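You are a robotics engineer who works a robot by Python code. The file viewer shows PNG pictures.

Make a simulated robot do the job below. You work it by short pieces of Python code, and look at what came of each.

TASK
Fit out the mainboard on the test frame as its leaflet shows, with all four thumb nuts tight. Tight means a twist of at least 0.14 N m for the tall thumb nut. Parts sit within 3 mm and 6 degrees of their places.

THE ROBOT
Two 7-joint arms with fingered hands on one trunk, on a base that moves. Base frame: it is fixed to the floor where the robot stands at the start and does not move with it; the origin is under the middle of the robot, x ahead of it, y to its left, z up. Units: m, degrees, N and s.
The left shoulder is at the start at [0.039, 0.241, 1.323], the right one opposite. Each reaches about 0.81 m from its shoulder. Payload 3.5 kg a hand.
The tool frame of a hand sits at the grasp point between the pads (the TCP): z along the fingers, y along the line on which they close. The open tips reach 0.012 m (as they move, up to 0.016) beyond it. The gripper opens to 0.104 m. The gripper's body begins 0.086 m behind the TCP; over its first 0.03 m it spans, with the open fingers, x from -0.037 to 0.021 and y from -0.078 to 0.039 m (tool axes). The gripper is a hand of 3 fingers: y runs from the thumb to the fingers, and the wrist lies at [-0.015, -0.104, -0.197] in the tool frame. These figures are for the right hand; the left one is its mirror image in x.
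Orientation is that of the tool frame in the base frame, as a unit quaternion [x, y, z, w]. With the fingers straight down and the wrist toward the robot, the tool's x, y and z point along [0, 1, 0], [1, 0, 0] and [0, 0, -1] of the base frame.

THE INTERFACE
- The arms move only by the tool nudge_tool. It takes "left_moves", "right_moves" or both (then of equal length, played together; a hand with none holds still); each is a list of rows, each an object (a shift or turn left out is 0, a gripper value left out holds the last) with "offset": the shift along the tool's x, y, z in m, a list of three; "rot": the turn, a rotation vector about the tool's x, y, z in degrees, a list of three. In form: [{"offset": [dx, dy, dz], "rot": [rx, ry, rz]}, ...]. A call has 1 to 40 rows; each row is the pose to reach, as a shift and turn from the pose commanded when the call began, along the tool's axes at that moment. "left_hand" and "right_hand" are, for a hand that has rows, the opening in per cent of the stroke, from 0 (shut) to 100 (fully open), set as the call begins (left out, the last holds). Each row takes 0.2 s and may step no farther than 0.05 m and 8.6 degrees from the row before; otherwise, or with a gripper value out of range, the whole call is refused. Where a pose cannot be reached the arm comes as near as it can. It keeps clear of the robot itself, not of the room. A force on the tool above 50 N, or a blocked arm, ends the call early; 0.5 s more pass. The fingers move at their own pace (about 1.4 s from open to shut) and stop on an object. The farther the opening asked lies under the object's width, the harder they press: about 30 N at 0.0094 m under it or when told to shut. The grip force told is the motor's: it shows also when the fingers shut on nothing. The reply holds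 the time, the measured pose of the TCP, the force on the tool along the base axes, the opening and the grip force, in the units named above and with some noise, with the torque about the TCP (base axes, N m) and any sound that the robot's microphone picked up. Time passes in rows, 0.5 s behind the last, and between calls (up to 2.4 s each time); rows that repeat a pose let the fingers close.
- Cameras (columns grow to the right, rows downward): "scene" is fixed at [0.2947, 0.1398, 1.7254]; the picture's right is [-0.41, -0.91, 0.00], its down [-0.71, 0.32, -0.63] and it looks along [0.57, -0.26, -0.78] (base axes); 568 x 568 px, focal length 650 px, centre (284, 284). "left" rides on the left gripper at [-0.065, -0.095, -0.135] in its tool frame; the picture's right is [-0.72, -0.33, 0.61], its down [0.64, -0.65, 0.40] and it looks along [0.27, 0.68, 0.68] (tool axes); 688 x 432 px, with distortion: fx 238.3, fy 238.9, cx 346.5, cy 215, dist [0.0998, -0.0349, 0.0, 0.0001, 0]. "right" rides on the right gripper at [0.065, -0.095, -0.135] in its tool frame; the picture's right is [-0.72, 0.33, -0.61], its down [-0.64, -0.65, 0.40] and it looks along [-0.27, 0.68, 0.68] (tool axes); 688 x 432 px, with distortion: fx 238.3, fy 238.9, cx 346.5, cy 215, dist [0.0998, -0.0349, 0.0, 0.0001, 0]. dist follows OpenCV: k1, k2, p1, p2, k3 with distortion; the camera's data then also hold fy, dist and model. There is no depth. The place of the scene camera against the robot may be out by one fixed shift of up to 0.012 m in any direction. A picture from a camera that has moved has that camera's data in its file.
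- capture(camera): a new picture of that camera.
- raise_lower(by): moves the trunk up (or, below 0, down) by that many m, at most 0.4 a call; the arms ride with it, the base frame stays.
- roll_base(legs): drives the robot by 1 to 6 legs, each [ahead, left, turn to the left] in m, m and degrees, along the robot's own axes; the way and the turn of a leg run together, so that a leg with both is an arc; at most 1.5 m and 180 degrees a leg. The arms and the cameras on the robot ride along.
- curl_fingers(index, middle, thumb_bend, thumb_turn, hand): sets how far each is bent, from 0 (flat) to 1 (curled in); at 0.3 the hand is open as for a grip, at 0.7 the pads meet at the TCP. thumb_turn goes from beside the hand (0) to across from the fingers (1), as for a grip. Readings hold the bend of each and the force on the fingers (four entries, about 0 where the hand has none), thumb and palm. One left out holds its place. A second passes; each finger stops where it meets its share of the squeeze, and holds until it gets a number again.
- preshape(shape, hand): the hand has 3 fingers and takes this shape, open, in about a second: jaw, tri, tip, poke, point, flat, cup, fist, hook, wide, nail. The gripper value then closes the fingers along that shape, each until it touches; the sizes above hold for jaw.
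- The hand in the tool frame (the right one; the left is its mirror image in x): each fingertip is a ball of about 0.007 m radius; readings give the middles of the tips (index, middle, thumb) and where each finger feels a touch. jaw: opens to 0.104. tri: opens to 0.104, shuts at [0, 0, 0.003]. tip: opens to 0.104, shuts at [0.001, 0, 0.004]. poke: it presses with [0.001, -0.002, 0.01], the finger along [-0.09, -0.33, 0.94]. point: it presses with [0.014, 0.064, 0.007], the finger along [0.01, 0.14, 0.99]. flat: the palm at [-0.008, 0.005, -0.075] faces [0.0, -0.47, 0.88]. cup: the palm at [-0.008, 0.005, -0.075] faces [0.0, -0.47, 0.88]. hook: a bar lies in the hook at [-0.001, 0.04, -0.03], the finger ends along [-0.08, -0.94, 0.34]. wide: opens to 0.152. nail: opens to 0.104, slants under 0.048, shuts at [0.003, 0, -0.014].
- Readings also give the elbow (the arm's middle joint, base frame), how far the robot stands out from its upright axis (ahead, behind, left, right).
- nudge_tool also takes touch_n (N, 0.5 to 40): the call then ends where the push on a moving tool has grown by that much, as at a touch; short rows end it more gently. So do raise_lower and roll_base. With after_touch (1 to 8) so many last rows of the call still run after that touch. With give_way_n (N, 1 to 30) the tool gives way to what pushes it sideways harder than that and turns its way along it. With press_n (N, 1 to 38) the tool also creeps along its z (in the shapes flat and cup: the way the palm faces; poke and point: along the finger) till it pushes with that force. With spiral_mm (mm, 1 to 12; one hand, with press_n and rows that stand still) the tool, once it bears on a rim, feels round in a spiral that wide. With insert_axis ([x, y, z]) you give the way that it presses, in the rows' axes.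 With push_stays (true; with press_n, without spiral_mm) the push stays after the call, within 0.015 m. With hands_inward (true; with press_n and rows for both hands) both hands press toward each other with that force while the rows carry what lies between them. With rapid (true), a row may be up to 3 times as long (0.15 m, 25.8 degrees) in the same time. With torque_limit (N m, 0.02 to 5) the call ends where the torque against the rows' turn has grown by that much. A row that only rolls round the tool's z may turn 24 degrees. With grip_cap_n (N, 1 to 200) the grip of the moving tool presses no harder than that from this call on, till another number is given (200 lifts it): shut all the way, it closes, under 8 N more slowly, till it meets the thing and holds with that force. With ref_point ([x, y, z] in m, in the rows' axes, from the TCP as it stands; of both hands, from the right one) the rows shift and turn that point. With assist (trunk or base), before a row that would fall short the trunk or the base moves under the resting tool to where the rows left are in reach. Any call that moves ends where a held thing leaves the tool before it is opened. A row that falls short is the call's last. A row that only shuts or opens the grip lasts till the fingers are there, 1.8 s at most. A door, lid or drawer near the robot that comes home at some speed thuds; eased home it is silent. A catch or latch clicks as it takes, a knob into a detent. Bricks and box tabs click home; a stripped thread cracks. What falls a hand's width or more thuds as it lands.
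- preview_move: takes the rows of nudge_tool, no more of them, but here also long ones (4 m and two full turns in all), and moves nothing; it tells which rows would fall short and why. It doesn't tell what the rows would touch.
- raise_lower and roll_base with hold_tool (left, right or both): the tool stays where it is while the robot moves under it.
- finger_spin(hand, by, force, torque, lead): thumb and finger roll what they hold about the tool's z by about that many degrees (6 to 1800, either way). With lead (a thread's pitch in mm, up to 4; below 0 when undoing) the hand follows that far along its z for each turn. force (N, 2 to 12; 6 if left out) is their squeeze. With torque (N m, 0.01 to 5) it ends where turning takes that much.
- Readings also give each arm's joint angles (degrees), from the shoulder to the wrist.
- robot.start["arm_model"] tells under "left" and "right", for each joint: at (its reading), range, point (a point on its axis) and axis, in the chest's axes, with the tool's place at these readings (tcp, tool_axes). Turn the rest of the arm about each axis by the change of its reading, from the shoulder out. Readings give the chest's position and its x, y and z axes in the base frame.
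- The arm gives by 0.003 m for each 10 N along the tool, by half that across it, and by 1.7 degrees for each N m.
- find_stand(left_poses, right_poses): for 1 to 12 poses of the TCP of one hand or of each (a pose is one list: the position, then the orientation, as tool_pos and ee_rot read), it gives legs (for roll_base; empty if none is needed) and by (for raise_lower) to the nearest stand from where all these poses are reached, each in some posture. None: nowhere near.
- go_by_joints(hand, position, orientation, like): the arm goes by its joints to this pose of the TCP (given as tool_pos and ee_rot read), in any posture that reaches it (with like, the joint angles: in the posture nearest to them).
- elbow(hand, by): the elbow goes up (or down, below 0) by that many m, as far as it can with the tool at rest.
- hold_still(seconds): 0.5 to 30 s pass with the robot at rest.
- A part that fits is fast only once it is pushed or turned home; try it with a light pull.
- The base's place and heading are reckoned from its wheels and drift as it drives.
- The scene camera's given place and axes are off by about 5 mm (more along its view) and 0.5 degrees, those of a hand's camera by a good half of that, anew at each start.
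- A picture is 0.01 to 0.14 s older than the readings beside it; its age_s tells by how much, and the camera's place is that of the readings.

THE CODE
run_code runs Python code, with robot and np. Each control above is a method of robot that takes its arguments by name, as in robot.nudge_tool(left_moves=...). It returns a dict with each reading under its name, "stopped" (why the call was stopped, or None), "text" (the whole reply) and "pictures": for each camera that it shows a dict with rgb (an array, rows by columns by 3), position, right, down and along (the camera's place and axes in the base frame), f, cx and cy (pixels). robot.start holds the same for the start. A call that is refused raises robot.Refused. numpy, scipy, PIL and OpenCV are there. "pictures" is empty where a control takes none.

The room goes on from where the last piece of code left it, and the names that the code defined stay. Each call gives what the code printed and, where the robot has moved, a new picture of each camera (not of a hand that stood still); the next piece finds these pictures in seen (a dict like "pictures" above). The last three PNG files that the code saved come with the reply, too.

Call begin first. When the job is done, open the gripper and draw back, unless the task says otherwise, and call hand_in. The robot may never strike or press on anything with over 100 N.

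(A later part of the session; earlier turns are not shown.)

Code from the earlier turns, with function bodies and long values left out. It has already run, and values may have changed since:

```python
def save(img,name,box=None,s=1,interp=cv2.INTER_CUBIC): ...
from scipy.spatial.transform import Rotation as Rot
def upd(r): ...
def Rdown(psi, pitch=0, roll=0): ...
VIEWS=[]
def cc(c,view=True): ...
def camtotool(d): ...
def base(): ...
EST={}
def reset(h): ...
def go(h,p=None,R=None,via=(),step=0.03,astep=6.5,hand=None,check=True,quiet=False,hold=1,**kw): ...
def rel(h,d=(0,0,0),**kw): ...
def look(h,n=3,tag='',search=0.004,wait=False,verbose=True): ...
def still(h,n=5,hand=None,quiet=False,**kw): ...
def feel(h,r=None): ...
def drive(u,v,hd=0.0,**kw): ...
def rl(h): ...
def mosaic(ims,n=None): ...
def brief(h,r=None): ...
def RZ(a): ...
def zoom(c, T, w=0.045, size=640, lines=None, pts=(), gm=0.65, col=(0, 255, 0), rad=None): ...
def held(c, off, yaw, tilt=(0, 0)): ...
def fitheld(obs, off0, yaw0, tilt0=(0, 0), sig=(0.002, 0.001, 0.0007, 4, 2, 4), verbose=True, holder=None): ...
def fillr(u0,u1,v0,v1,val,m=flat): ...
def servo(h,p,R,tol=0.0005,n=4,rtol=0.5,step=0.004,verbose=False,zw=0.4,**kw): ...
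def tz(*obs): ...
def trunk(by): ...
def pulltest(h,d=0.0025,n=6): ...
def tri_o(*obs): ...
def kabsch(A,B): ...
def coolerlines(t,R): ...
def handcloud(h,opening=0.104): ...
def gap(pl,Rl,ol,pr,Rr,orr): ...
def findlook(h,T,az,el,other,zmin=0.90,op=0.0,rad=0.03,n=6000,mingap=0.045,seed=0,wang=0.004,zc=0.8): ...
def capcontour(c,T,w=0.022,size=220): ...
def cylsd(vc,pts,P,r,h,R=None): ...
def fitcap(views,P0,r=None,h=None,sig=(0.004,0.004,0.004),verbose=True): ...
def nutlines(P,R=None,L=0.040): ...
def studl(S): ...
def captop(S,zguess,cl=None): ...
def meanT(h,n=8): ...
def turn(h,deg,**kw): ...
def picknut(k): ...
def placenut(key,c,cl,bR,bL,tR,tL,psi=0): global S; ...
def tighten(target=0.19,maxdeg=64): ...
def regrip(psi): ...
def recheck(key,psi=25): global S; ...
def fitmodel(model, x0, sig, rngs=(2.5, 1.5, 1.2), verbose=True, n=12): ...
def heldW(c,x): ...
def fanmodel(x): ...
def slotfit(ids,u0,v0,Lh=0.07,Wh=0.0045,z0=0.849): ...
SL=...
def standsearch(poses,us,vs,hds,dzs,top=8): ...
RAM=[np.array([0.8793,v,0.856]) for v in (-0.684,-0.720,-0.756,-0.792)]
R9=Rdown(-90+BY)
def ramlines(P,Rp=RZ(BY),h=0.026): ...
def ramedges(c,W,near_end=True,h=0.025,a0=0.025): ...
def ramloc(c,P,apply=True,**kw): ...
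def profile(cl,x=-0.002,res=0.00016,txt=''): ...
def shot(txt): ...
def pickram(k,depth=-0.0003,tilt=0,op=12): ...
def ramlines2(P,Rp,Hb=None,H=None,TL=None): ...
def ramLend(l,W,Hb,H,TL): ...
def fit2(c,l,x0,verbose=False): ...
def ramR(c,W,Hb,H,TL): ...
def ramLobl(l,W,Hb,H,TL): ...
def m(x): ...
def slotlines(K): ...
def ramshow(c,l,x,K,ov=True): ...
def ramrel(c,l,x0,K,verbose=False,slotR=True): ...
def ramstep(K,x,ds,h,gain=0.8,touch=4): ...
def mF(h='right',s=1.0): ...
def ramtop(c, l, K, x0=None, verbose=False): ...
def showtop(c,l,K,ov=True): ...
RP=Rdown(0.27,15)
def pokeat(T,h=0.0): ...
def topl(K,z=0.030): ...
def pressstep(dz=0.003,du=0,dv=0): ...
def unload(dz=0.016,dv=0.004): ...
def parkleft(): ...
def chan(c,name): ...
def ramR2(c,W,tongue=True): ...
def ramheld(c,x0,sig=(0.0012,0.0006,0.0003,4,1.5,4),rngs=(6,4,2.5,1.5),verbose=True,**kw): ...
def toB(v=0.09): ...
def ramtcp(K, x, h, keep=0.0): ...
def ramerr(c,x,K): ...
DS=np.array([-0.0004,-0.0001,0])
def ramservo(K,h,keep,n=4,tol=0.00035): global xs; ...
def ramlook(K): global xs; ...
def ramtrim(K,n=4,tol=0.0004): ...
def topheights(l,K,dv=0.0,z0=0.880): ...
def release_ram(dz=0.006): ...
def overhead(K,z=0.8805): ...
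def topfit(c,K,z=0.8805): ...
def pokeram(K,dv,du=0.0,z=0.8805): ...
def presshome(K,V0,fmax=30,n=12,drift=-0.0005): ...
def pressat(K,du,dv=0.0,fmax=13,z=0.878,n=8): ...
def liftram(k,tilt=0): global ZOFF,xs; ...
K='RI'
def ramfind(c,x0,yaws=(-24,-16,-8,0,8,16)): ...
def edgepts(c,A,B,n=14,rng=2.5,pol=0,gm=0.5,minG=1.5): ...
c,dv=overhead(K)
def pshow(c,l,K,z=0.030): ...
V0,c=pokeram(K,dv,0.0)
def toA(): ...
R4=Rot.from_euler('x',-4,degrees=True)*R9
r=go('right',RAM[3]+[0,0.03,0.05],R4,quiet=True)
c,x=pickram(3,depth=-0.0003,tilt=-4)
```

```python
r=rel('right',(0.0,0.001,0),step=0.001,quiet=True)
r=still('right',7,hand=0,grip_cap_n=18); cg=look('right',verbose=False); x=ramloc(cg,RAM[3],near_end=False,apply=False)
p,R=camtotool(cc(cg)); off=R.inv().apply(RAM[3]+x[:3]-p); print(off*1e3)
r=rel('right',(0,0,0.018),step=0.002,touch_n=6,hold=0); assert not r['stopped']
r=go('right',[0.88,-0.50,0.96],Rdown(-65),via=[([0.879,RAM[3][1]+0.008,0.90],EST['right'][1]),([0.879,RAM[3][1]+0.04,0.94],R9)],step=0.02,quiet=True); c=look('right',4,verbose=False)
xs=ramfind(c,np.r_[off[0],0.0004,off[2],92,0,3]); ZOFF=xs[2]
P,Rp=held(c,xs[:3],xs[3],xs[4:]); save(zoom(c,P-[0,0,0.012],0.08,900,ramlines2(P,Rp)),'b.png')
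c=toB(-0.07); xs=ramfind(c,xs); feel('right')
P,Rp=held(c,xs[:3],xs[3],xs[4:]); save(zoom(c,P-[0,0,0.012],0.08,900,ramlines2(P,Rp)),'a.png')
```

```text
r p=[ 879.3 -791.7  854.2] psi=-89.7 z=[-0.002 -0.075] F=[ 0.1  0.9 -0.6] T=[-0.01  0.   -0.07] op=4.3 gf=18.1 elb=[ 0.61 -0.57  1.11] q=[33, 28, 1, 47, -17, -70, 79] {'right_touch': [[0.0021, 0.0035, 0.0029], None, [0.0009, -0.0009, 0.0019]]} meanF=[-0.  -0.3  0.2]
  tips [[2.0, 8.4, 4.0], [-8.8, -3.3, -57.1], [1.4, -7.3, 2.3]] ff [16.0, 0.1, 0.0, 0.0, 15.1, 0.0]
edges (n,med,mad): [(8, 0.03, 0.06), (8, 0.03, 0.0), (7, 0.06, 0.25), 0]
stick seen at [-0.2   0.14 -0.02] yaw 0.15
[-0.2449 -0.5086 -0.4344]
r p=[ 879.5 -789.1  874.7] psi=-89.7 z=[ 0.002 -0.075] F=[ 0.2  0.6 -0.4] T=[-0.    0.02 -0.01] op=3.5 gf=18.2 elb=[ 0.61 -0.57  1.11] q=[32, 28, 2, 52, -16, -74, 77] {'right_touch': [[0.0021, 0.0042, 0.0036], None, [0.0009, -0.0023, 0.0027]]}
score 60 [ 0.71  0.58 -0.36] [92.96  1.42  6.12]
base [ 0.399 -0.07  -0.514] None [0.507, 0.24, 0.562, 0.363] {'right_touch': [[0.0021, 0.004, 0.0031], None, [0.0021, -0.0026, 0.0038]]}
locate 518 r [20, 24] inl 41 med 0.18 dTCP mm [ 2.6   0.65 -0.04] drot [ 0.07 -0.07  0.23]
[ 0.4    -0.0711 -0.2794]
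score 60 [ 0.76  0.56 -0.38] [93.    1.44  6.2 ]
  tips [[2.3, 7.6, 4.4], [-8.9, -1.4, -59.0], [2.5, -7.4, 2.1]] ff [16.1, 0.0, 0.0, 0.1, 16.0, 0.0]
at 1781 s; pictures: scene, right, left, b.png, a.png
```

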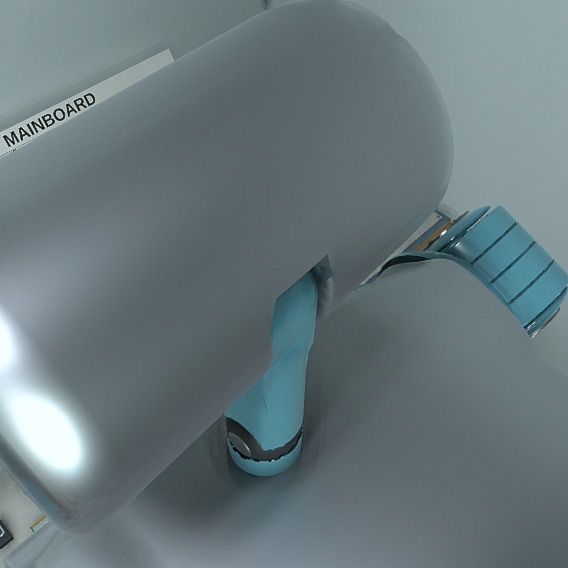

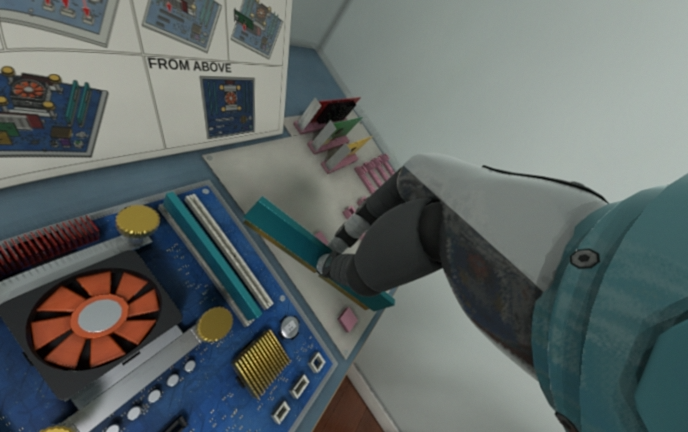

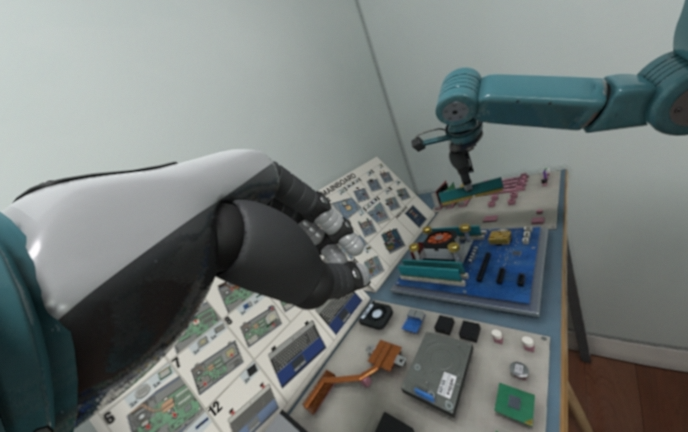

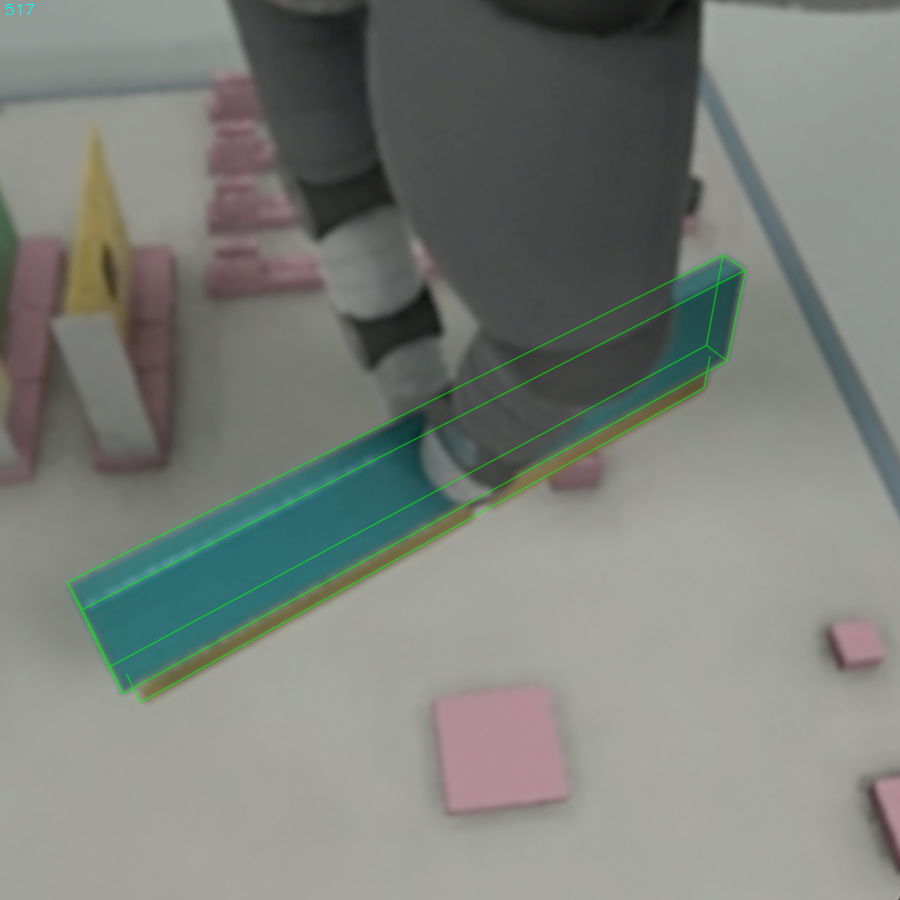

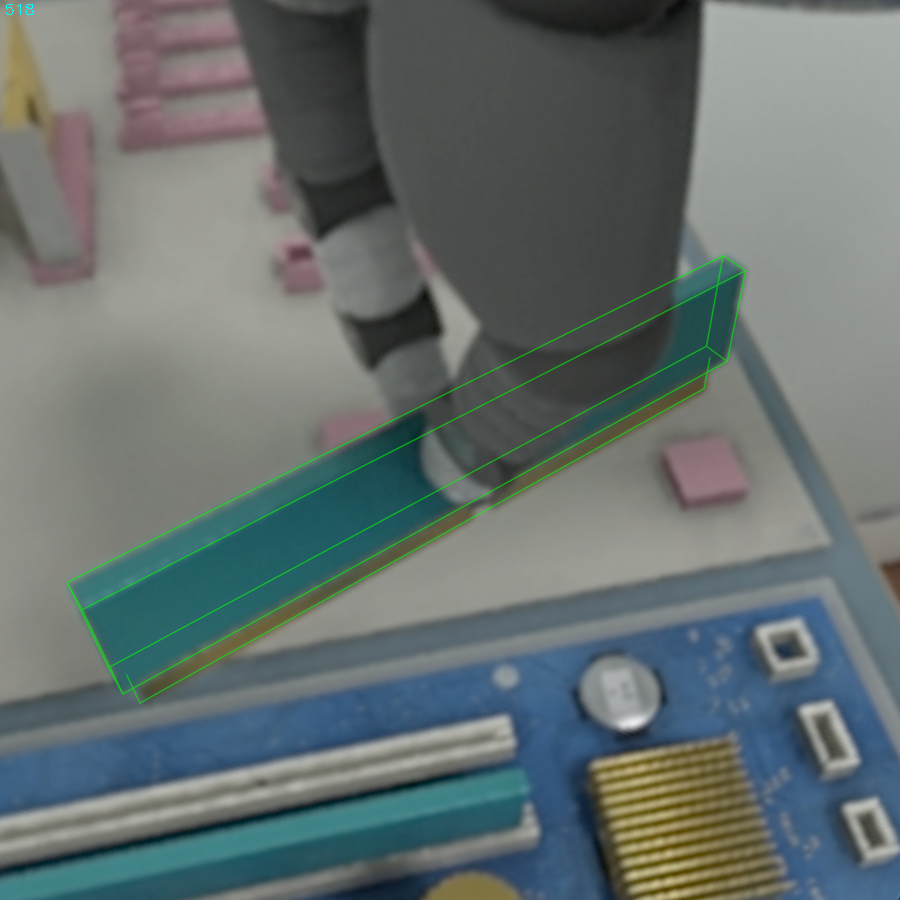

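```python
K='RO'; p,R=ramtcp(K,xs,0.055,2.5)
r=go('right',p,R,via=[([p[0],p[1]-0.01,0.965],R)],step=0.02); c=look('right',3,verbose=False); xs=ramfind(c,xs); c,e=ramlook(K)
for h in (0.035,0.014,0.006,0.0028):
    p,R=ramtcp(K,xs,h,2.5); r=go('right',p+DS,R,step=0.003,astep=2,touch_n=4,hold=0,quiet=True); c,e=ramlook(K)
    assert not r['stopped'] and max(abs(e[0][1]),abs(e[1][1]))<0.003
c,e=ramtrim(K,n=3)
save(np.vstack([ramshow(c,None,xs,K),ramshow(c,None,xs,K,False)]),'a.png')
```

```text
r p=[ 920.3 -378.6  936.3] psi=-92.4 z=[-0.032 -0.061] F=[0.1 0.1 0. ] T=[-0.02 -0.02  0.  ] op=4.1 gf=18.2 elb=[ 0.64 -0.31  1.1 ] q=[40, 1, -13, 65, -31, -109, 92] {'right_touch': [[0.0027, 0.0038, 0.0028], None, [0.0016, -0.0019, 0.003]]}
score 60 [ 0.91  0.61 -0.24] [91.95  1.21  6.98]
grip [ 0.95  0.6  -0.25] [91.96  1.18  6.96]
  far [-0.8   0.07 55.49] near [-0.78  2.22 56.02] lean(+v) -3.23
grip [ 0.69  0.3  -0.19] [91.38  0.7   6.86]
  far [-0.55 -1.05 33.45] near [-0.54  0.38 33.94] lean(+v) -2.38
grip [ 0.62  0.26 -0.23] [91.59  0.97  6.98]
  far [-0.93  0.51 14.38] near [-0.93  0.37 14.3 ] lean(+v) -2.49
grip [ 0.69  0.14 -0.28] [91.46  0.9   6.28]
  far [ 0.38 -0.84  6.52] near [ 0.38 -0.51  6.49] lean(+v) -1.91
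grip [ 0.76  0.14 -0.26] [91.37  0.79  6.33]
  far [ 0.   -0.67  2.86] near [ 0.   -0.14  2.45] lean(+v) -2.15
grip [ 0.7   0.12 -0.29] [91.44  0.88  6.25]
  far [-0.   -0.62  2.98] near [-0.   -0.25  2.37] lean(+v) -2.07
at 1788 s; pictures: scene, right, a.png
```

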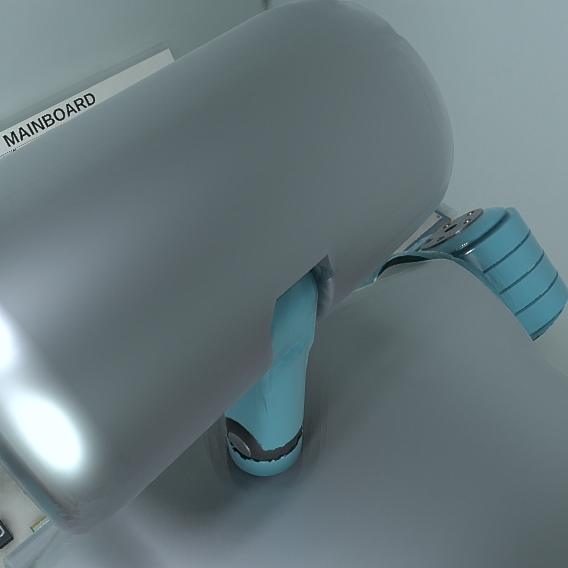

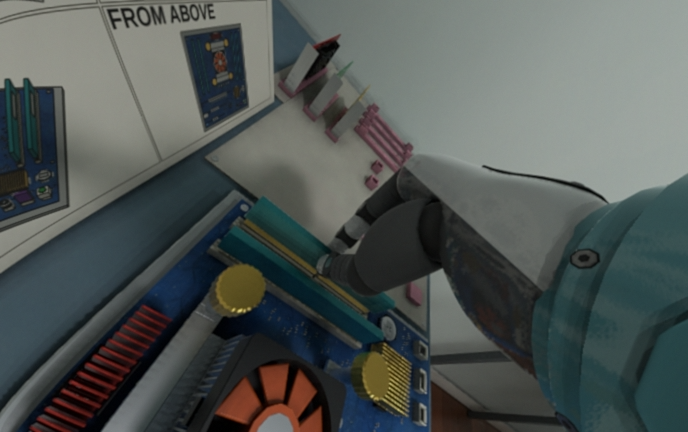

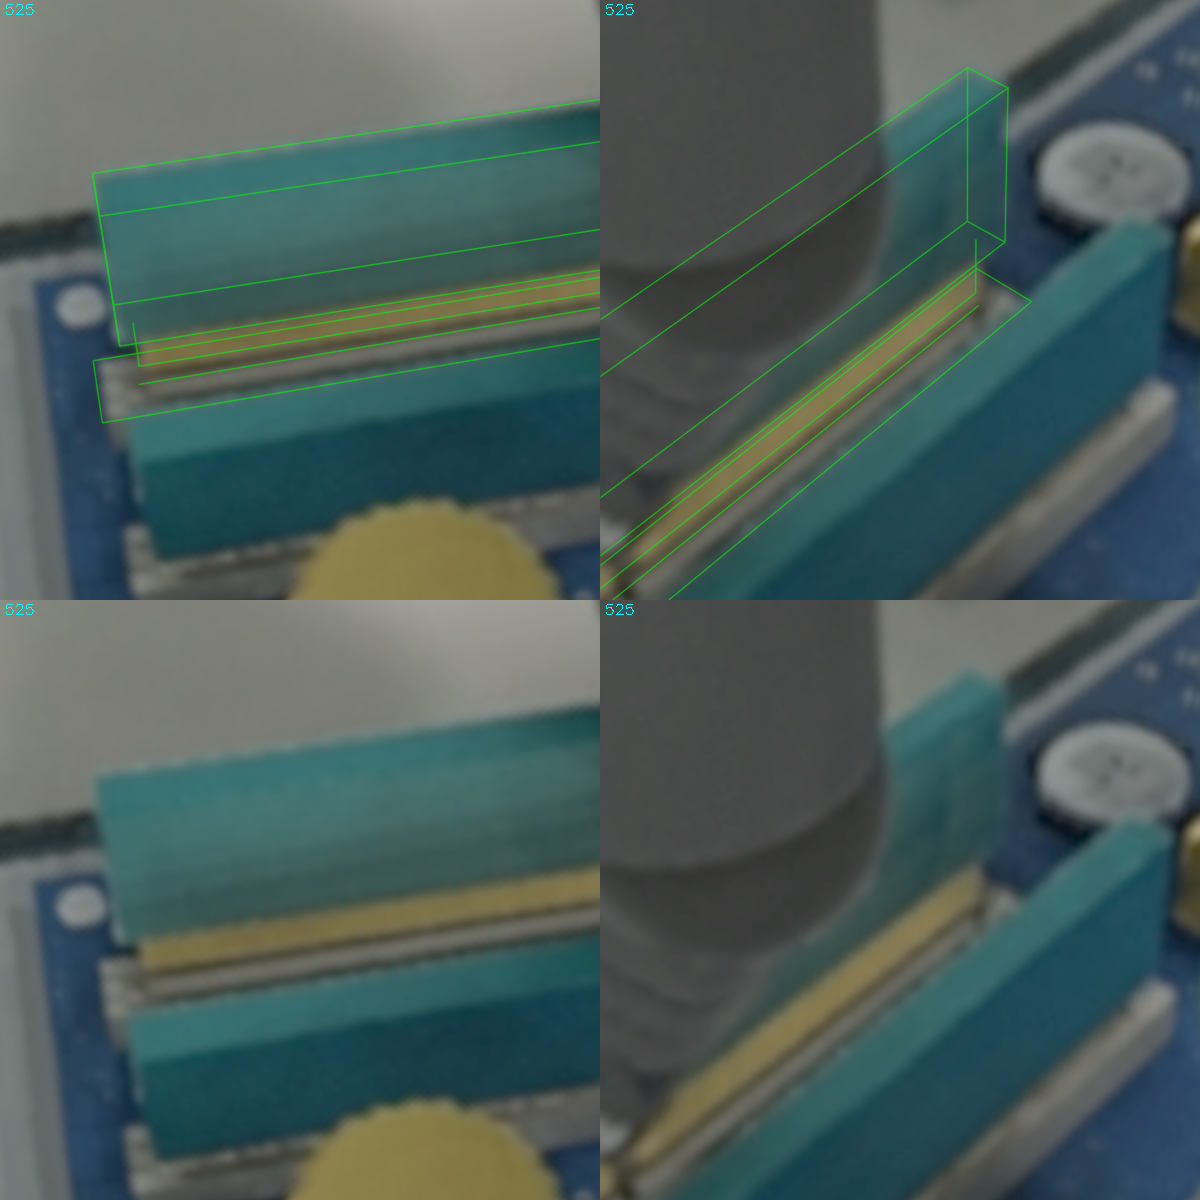

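```python
z0=EST['right'][0][2]
r=rel('right',(-0.0003,0.0005,-0.009),step=0.0006,touch_n=5,hold=0); c1=look('right',4,verbose=False); print('sank',(z0-EST['right'][0][2])*1e3,EST['right'][0])
r=rel('right',(0,0,-0.007),step=0.0005,touch_n=10,hold=0); c=look('right',4,verbose=False); print('sank',(z0-EST['right'][0][2])*1e3,EST['right'][0])
save(np.vstack([ramshow(c1,None,xs,K,False),ramshow(c,None,xs,K,False)]),'a.png')
```

```text
r p=[ 920.8 -378.2  879.9] psi=-91.2 z=[-0.019 -0.062] F=[ 1.9 -0.5  2.3] T=[-0.07  0.02 -0.01] op=3.4 gf=18.6 elb=[ 0.63 -0.31  1.09] q=[38, 1, -13, 56, -31, -99, 97] STOP stopped in row 11 (right hand): touch {'right_touch': [[0.0015, 0.0027, 0.0029], None, [0.0012, -0.0027, 0.0025]]}
sank 3.2965490254914798 [ 0.919  -0.3787  0.8809]
r p=[ 920.8 -379.5  877.7] psi=-91.2 z=[-0.017 -0.064] F=[-0.1 -0.3 10.7] T=[ 0.03 -0.01 -0.02] op=3.8 gf=18.3 elb=[ 0.63 -0.31  1.09] q=[38, 0, -13, 56, -31, -98, 98] {'right_touch': [[0.002, 0.0031, 0.0026], None, [0.0009, -0.0032, 0.0025]]}
sank 4.7060225019126545 [ 0.9194 -0.379   0.8795]
at 1794 s; pictures: scene, right, a.png
```

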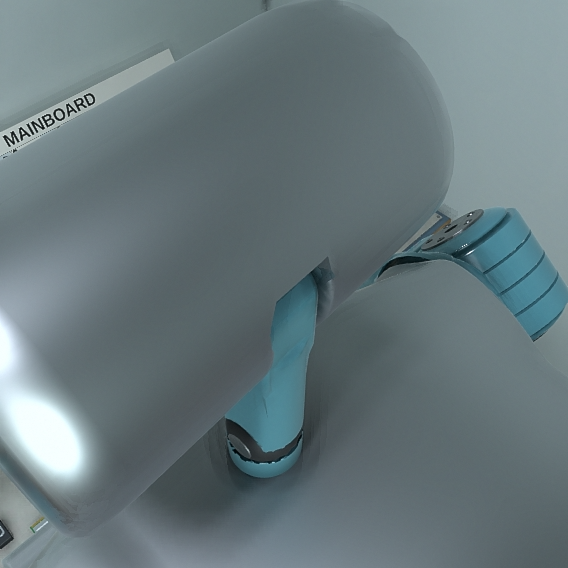

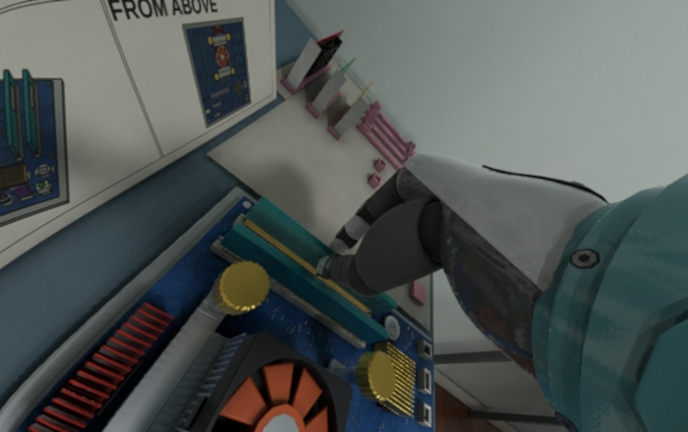

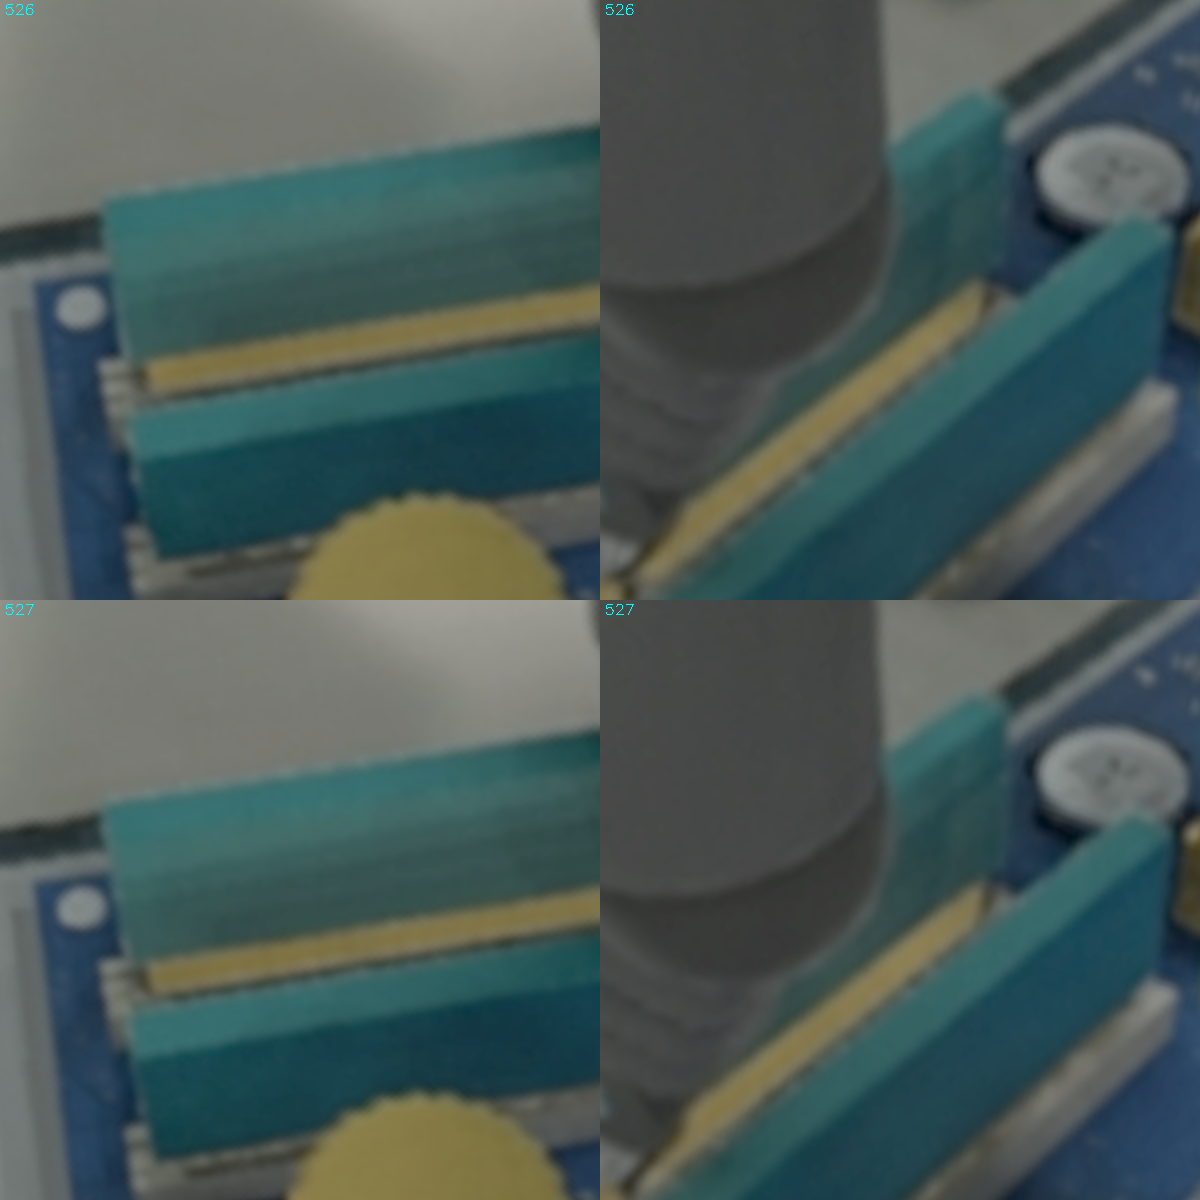

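```python
def nud(d,n=4,**kw):
    d=np.array(d,float); r=upd(robot.nudge_tool(right_moves=[{'offset':(EST['right'][1].inv().apply(d*k/n)).tolist()} for k in list(range(1,n+1))+[n]],**kw)); reset('right')
    F=mF(s=0.5); c=look('right',4,verbose=False); print('F',np.round(F,1),'p',np.round(EST['right'][0]*1e3,1),r.get('heard'),r['stopped']); return r,F,c
r,F,c=nud([0,0,0.005]); r,F,c1=nud([0.0015,0.0005,0]); r,F,c=nud([0,0,-0.003]); r,F,c=nud([0,0,-0.003])
save(np.vstack([ramshow(c1,None,xs,K,False),ramshow(c,None,xs,K,False)]),'a.png')
```

```text
F [ 1.6 -0.8  2.5] p [ 919.1 -378.6  880. ] None None
F [ 0.5 -0.1  3.2] p [ 919.3 -378.3  880. ] None None
F [-2.3  0.   6.9] p [ 920.1 -379.   879.5] None None
F [-0.9 -0.1 11.9] p [ 920.3 -378.8  878.4] None None
at 1800 s; pictures: scene, a.png
```

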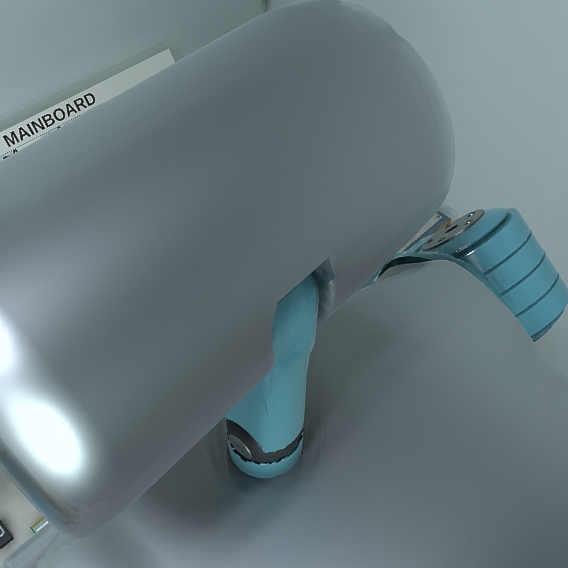

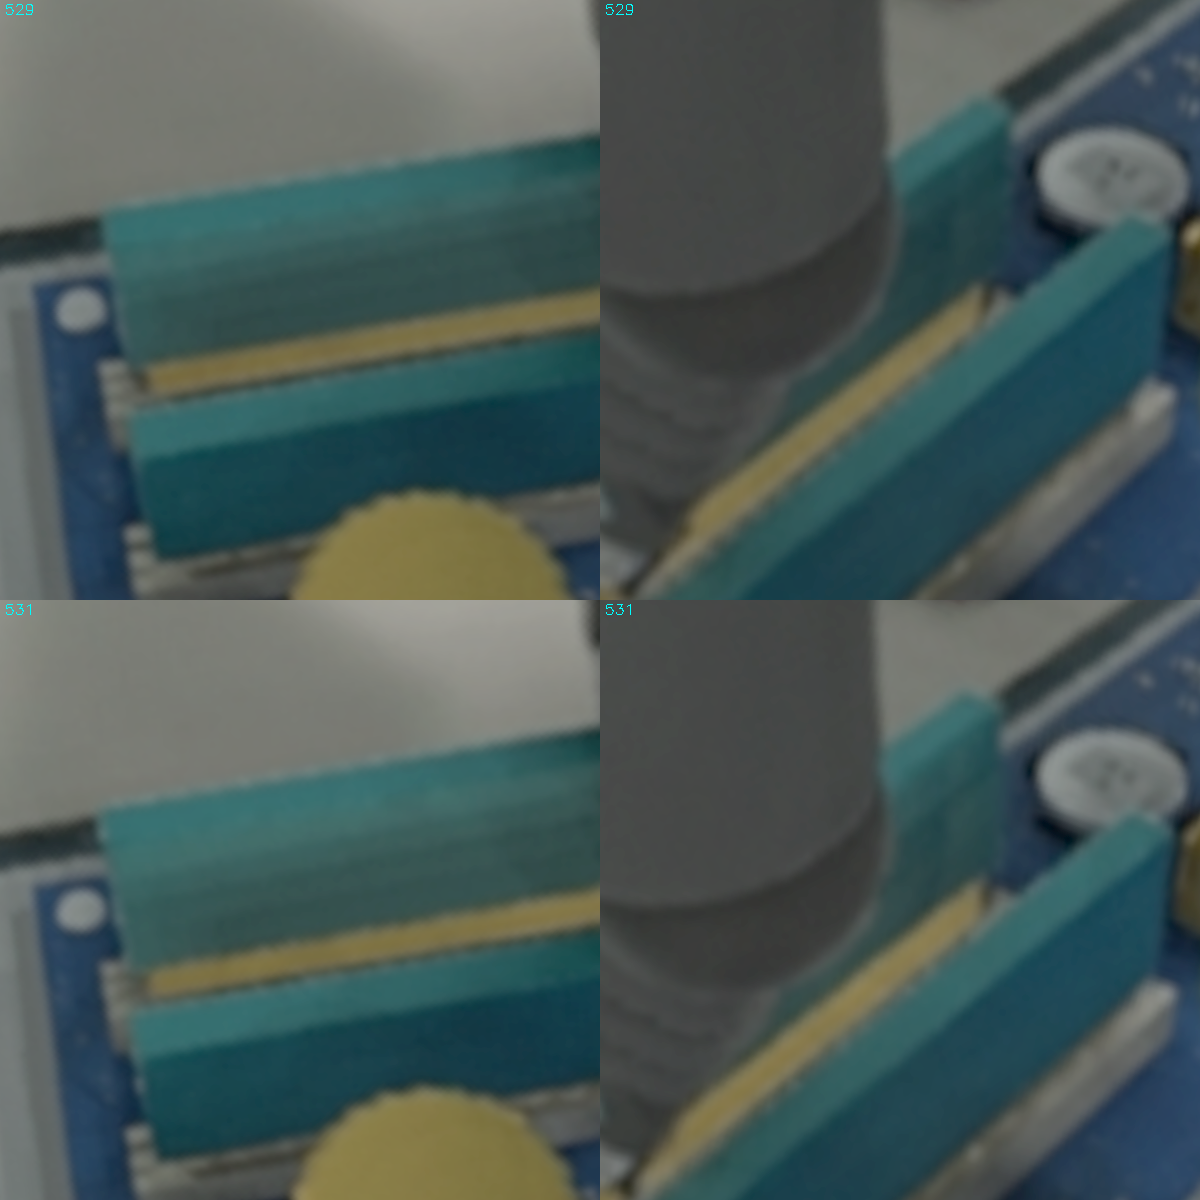

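```python
r,F,c=nud([0,0.0013,0]); r,F,c=nud([0,0.0003,-0.0025])
ims=[]
for a in (-0.06,0.06):
    for i,k in ((402,'LI'),(405,'LI'),(526,'RO'),(c['id'],'RO')):
        ims.append(zoom(VIEWS[i],SL[k]+[a,0,0.003],0.014,400,None,gm=0.55))
save(mosaic(ims,4),'a.png')
```

```text
F [-1.8 -0.9 12.3] p [ 920.6 -378.3  878.4] None None
F [-2.5 -1.2 13.9] p [ 920.8 -377.7  877.8] None None
at 1804 s; pictures: scene, a.png
```

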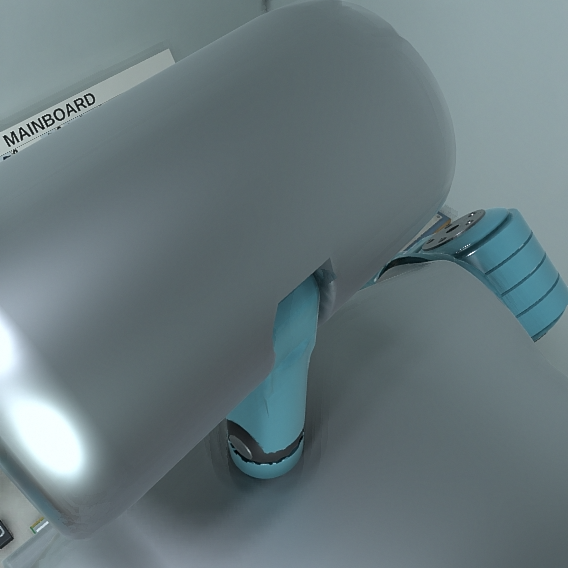

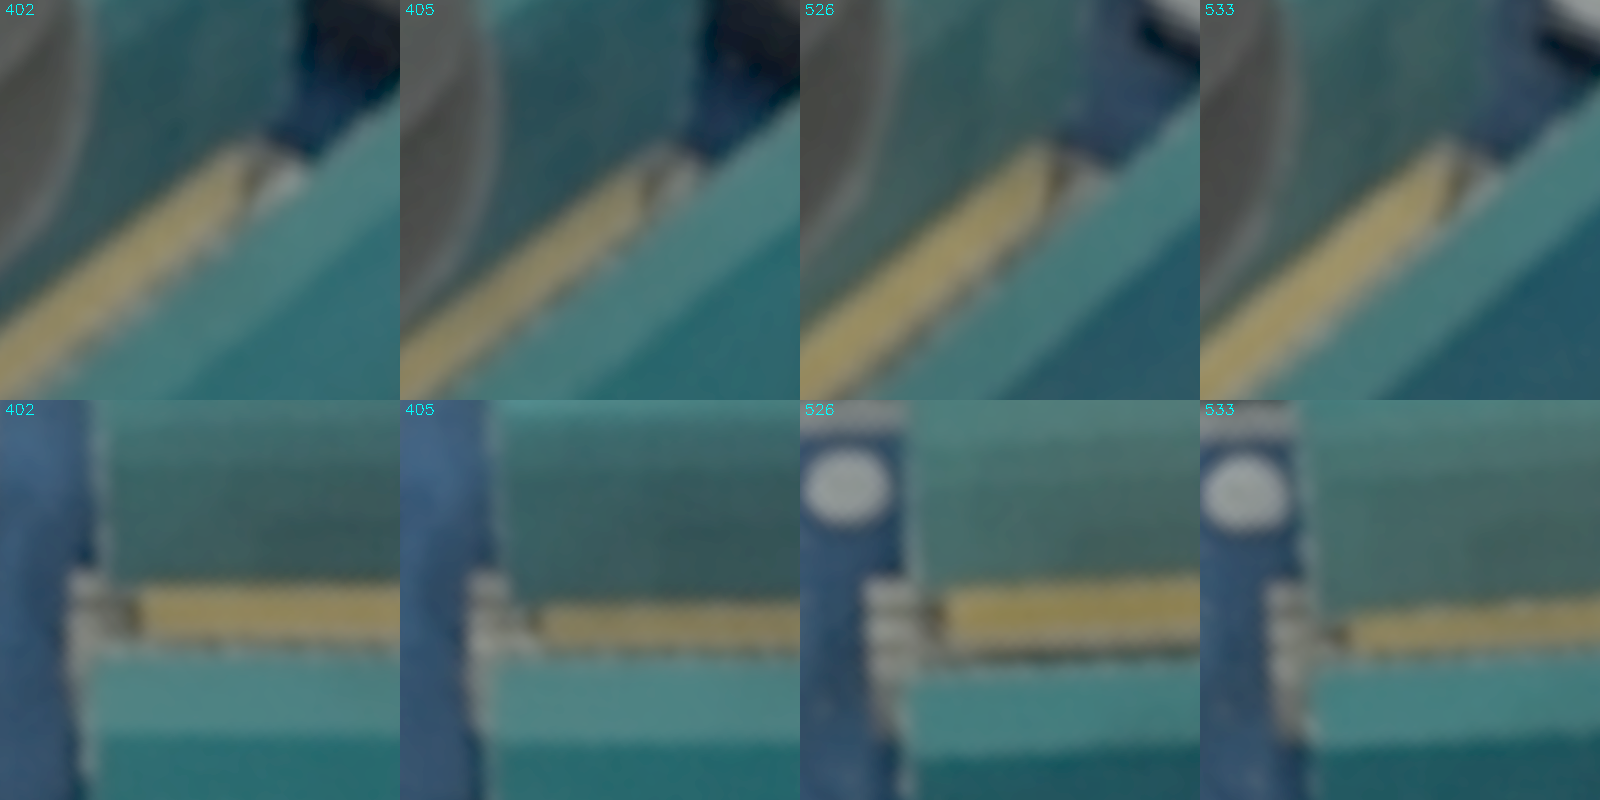

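```python
release_ram(0.0065); c0,dv=overhead(K)
T=np.array([SL[K][0]-0.025,SL[K][1]+dv,0.881])
r=go('right',pokeat(T,0.010),RP,via=[(pokeat(T,0.045),RP)],step=0.012,quiet=True); c=look('right',verbose=False)
c=servo('right',pokeat(T,0.004),RP,tol=0.0005,n=3)
save(mosaic([zoom(c,SL[K]+[-0.06,0,0.015],0.03,700,topl(K,0.0272)),zoom(c0,SL[K]+[-0.06,0,0.015],0.03,700,topl(K,0.0272))]),'a.png')
```

```text
[ 0.7763 -0.9889  2.83  ]
r p=[ 921.5 -376.4  875.3] psi=-91.2 z=[-0.019 -0.064] F=[ 0.  -0.8 -0.2] T=[-0.04 -0.01  0.01] op=9.5 gf=5.9 elb=[ 0.64 -0.31  1.1 ] q=[39, 0, -13, 54, -31, -98, 98] {'right_touch': [[0.0011, 0.0034, 0.0029], None, [0.0012, -0.0019, 0.0025]]} meanF=[ 0.1 -0.8  1.9]
  tips [[0.3, 9.1, 2.9], [-7.2, -3.4, -52.3], [0.1, -8.1, 1.1]] ff [3.8, 0.0, 0.1, 0.0, 3.6, 0.0]
r p=[ 920.5 -377.9  888.2] psi=-91.2 z=[-0.019 -0.064] F=[-0.2  0.2  0.7] T=[-0.02  0.01 -0.02] op=8.8 gf=0.0 elb=[ 0.64 -0.31  1.09] q=[38, 0, -13, 57, -31, -100, 96] STOP stopped in row 9 (right hand): the held thing left the tool; the commanded pose is now the measured one
locate 536 r [15, 52] inl 62 med 0.11 dTCP mm [-1.04  0.28  1.24] drot [0.09 0.   0.01]
  vis p [ 944.34 -441.73  938.49] est err [ 0.63 -0.72  1.27] psi -0.03 [-0.0058 -0.0039]
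edges (n,med,mad): [(10, -0.0, 0.13), (10, -0.01, 0.13), (10, -0.05, 0.07), (10, -0.01, 0.12)]
top dv -0.21 yaw 0.04 half width 2.88
servo 1 p [ 893.8  -380.54  894.12] err [ 0.32 -0.12 -0.08] rot [-0.09  0.15 -0.03] F [0.  0.  0.4]
at 1820 s; pictures: scene, right, a.png
```

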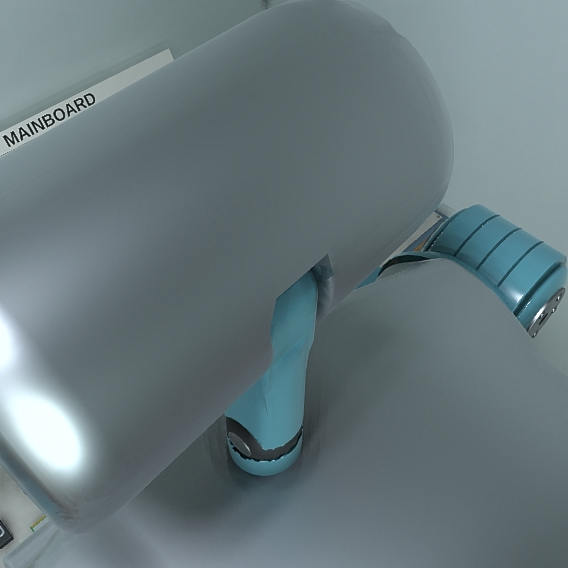

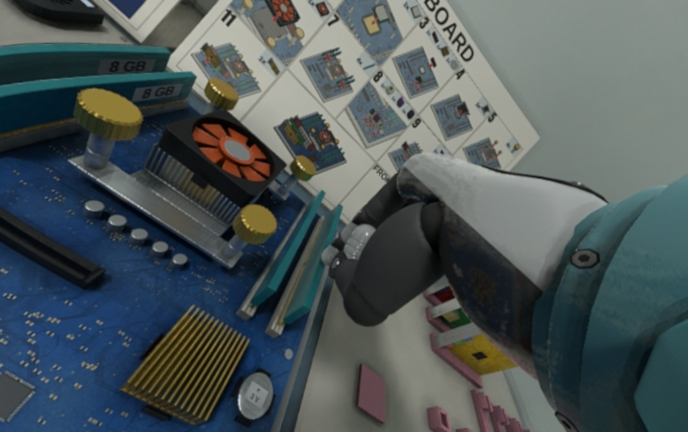

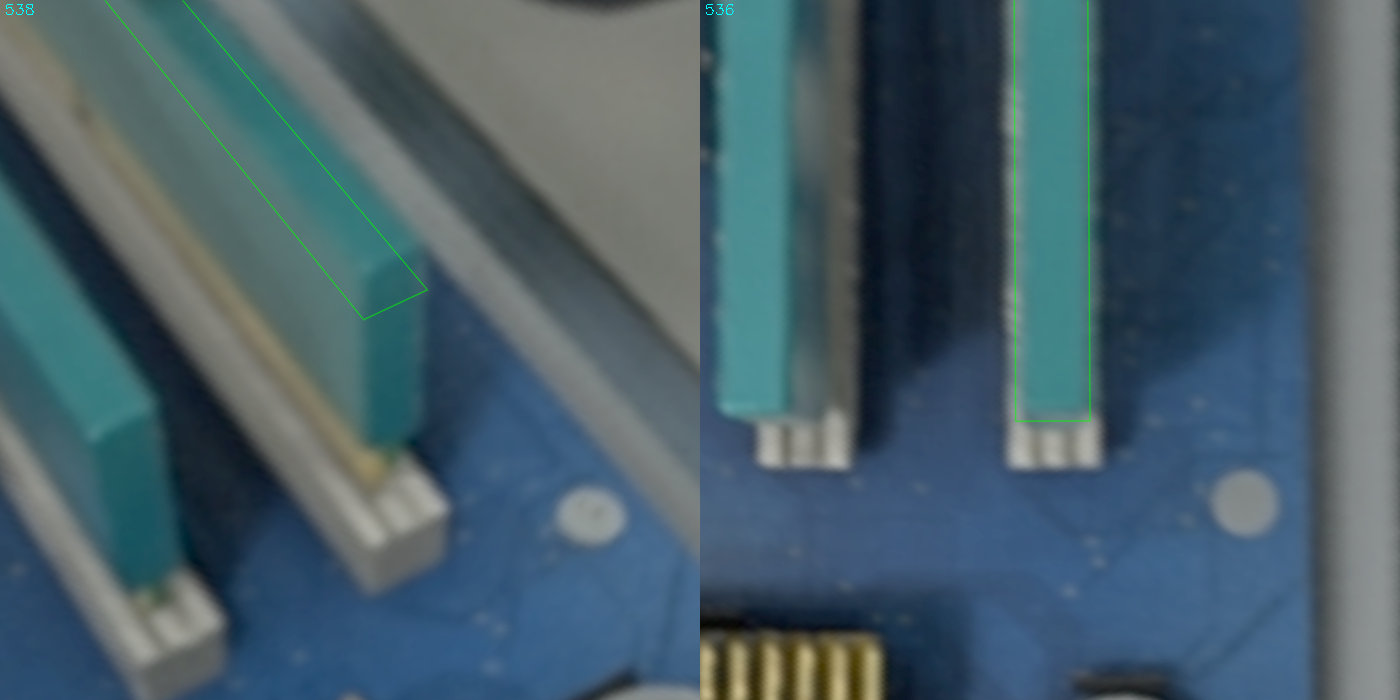

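```python
r=rel('right',(0,0,-0.008),step=0.0006,touch_n=4,hold=0); c=look('right',4,verbose=False)
V0=pokeat(SL[K])[1]
r,c=presshome(K,V0,fmax=15,n=9); save(pshow(c,None,K,0.0272),'b.png')
```

```text
r p=[ 893.7 -382.   888.5] psi=0.4 z=[ 0.257 -0.003] F=[0.6 1.  0.1] T=[ 0.01 -0.    0.01] op=0.2 gf=0.1 elb=[ 0.47 -0.45  1.05] q=[3, 27, -9, 100, 12, -44, 18] STOP stopped in row 12 (right hand): touch
F [-1.6  0.4  6.9] p [ 894.6 -379.7  891. ] touch [[0.0046, 0.0019, 0.0099], None, None] None None
F [0.8 0.4 5.3] p [ 894.9 -381.2  887.7] touch [[0.0048, -0.0082, 0.0056], None, None] None None
F [-0.9 -0.1  6.6] p [ 893.8 -380.6  887.9] touch [[0.003, -0.0071, 0.006], None, None] None None
F [-1.5  0.1 10. ] p [ 893.6 -380.3  887.3] touch [[0.0025, -0.0075, 0.0046], None, None] None None
F [-0.9  0.1 11.8] p [ 893.6 -380.9  885.4] touch [[0.0039, -0.008, 0.0055], None, None] None None
F [ 0.4  0.6 14.6] p [ 893.5 -381.2  885.2] touch [[0.0041, -0.0082, 0.0054], None, None] None None
F [ 0.2  0.  18.4] p [ 894.7 -381.1  885.1] touch [[0.0038, -0.0081, 0.0048], None, None] None None
at 1837 s; pictures: scene, right, b.png
```

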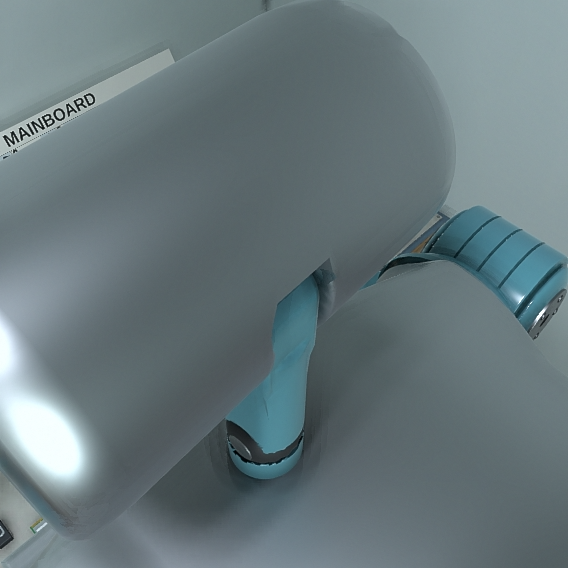

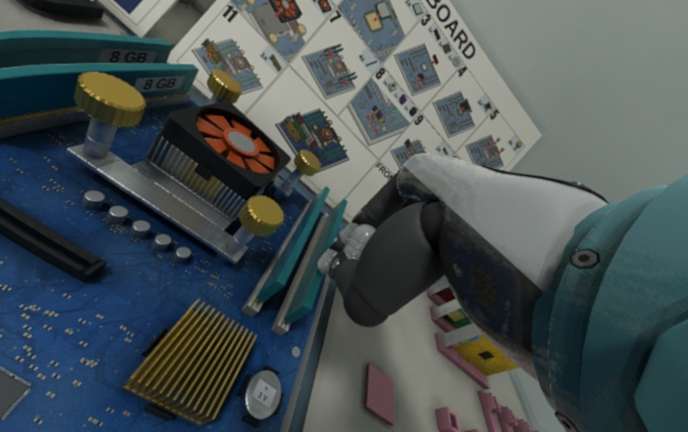

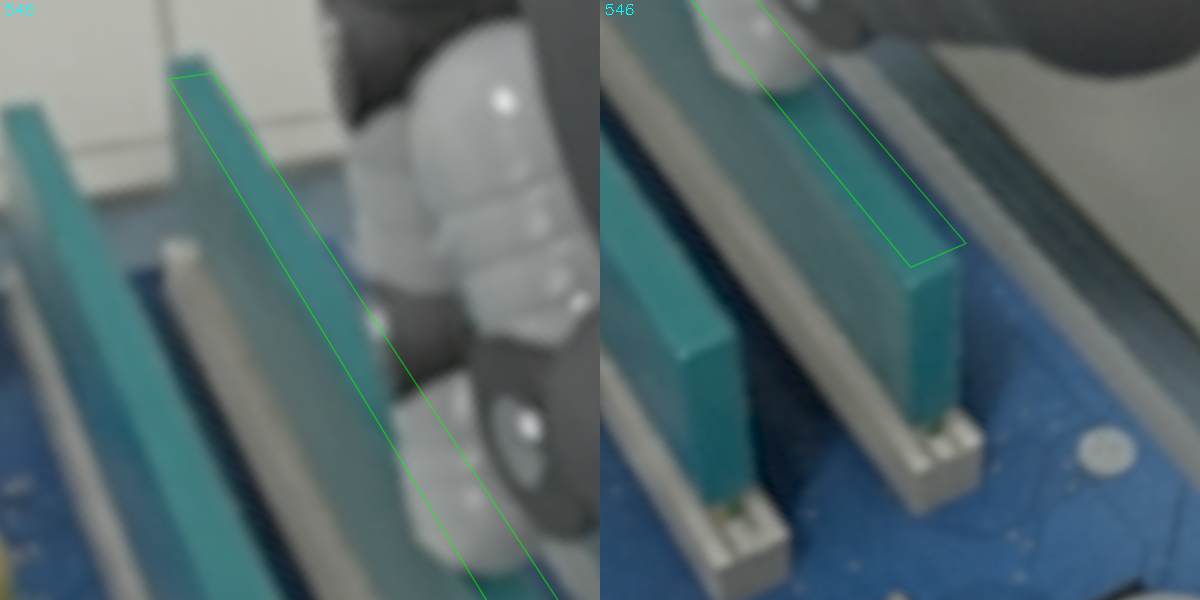

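```python
unload(0.024,0.002)
r,c=pressat(K,0.025,0.0003,fmax=22,z=0.879,n=12); save(pshow(c,None,K,0.0272),'b.png')
```

```text
r p=[ 892.5 -378.8  894.9] psi=0.4 z=[0.258 0.003] F=[ 0.5  0.  -0.9] T=[-0.01  0.   -0.02] op=0.2 gf=0.0 elb=[ 0.47 -0.45  1.06] q=[2, 27, -9, 102, 12, -46, 18]
servo 3 p [ 944.16 -379.86  892.09] err [ 0.68  0.05 -0.11] rot [-0.05 -0.08  0.02] F [-0.   0.2 -0.1]
r p=[ 943.7 -379.7  888.1] psi=0.4 z=[ 0.258 -0.002] F=[-0.6  0.2  0.6] T=[-0.01  0.05  0.03] op=0.2 gf=0.1 elb=[ 0.52 -0.44  1.05] q=[13, 25, -12, 89, 14, -43, 15] STOP stopped in row 11 (right hand): touch {'right_touch': [[0.0033, 0.0039, 0.011], None, None]}
F [-1.8  0.4  4.8] p [ 943.6 -379.8  889.2] touch [[0.0047, 0.0031, 0.0098], None, None] None None
F [-3.2  1.   7.9] p [ 943.  -379.8  889.1] touch [[0.0047, 0.0045, 0.011], None, None] None None
F [-1.8  0.7  9.9] p [ 943.1 -381.   887. ] touch [[0.0036, 0.0053, 0.0112], None, None] snap None
at 1850 s; pictures: scene, right, b.png
```

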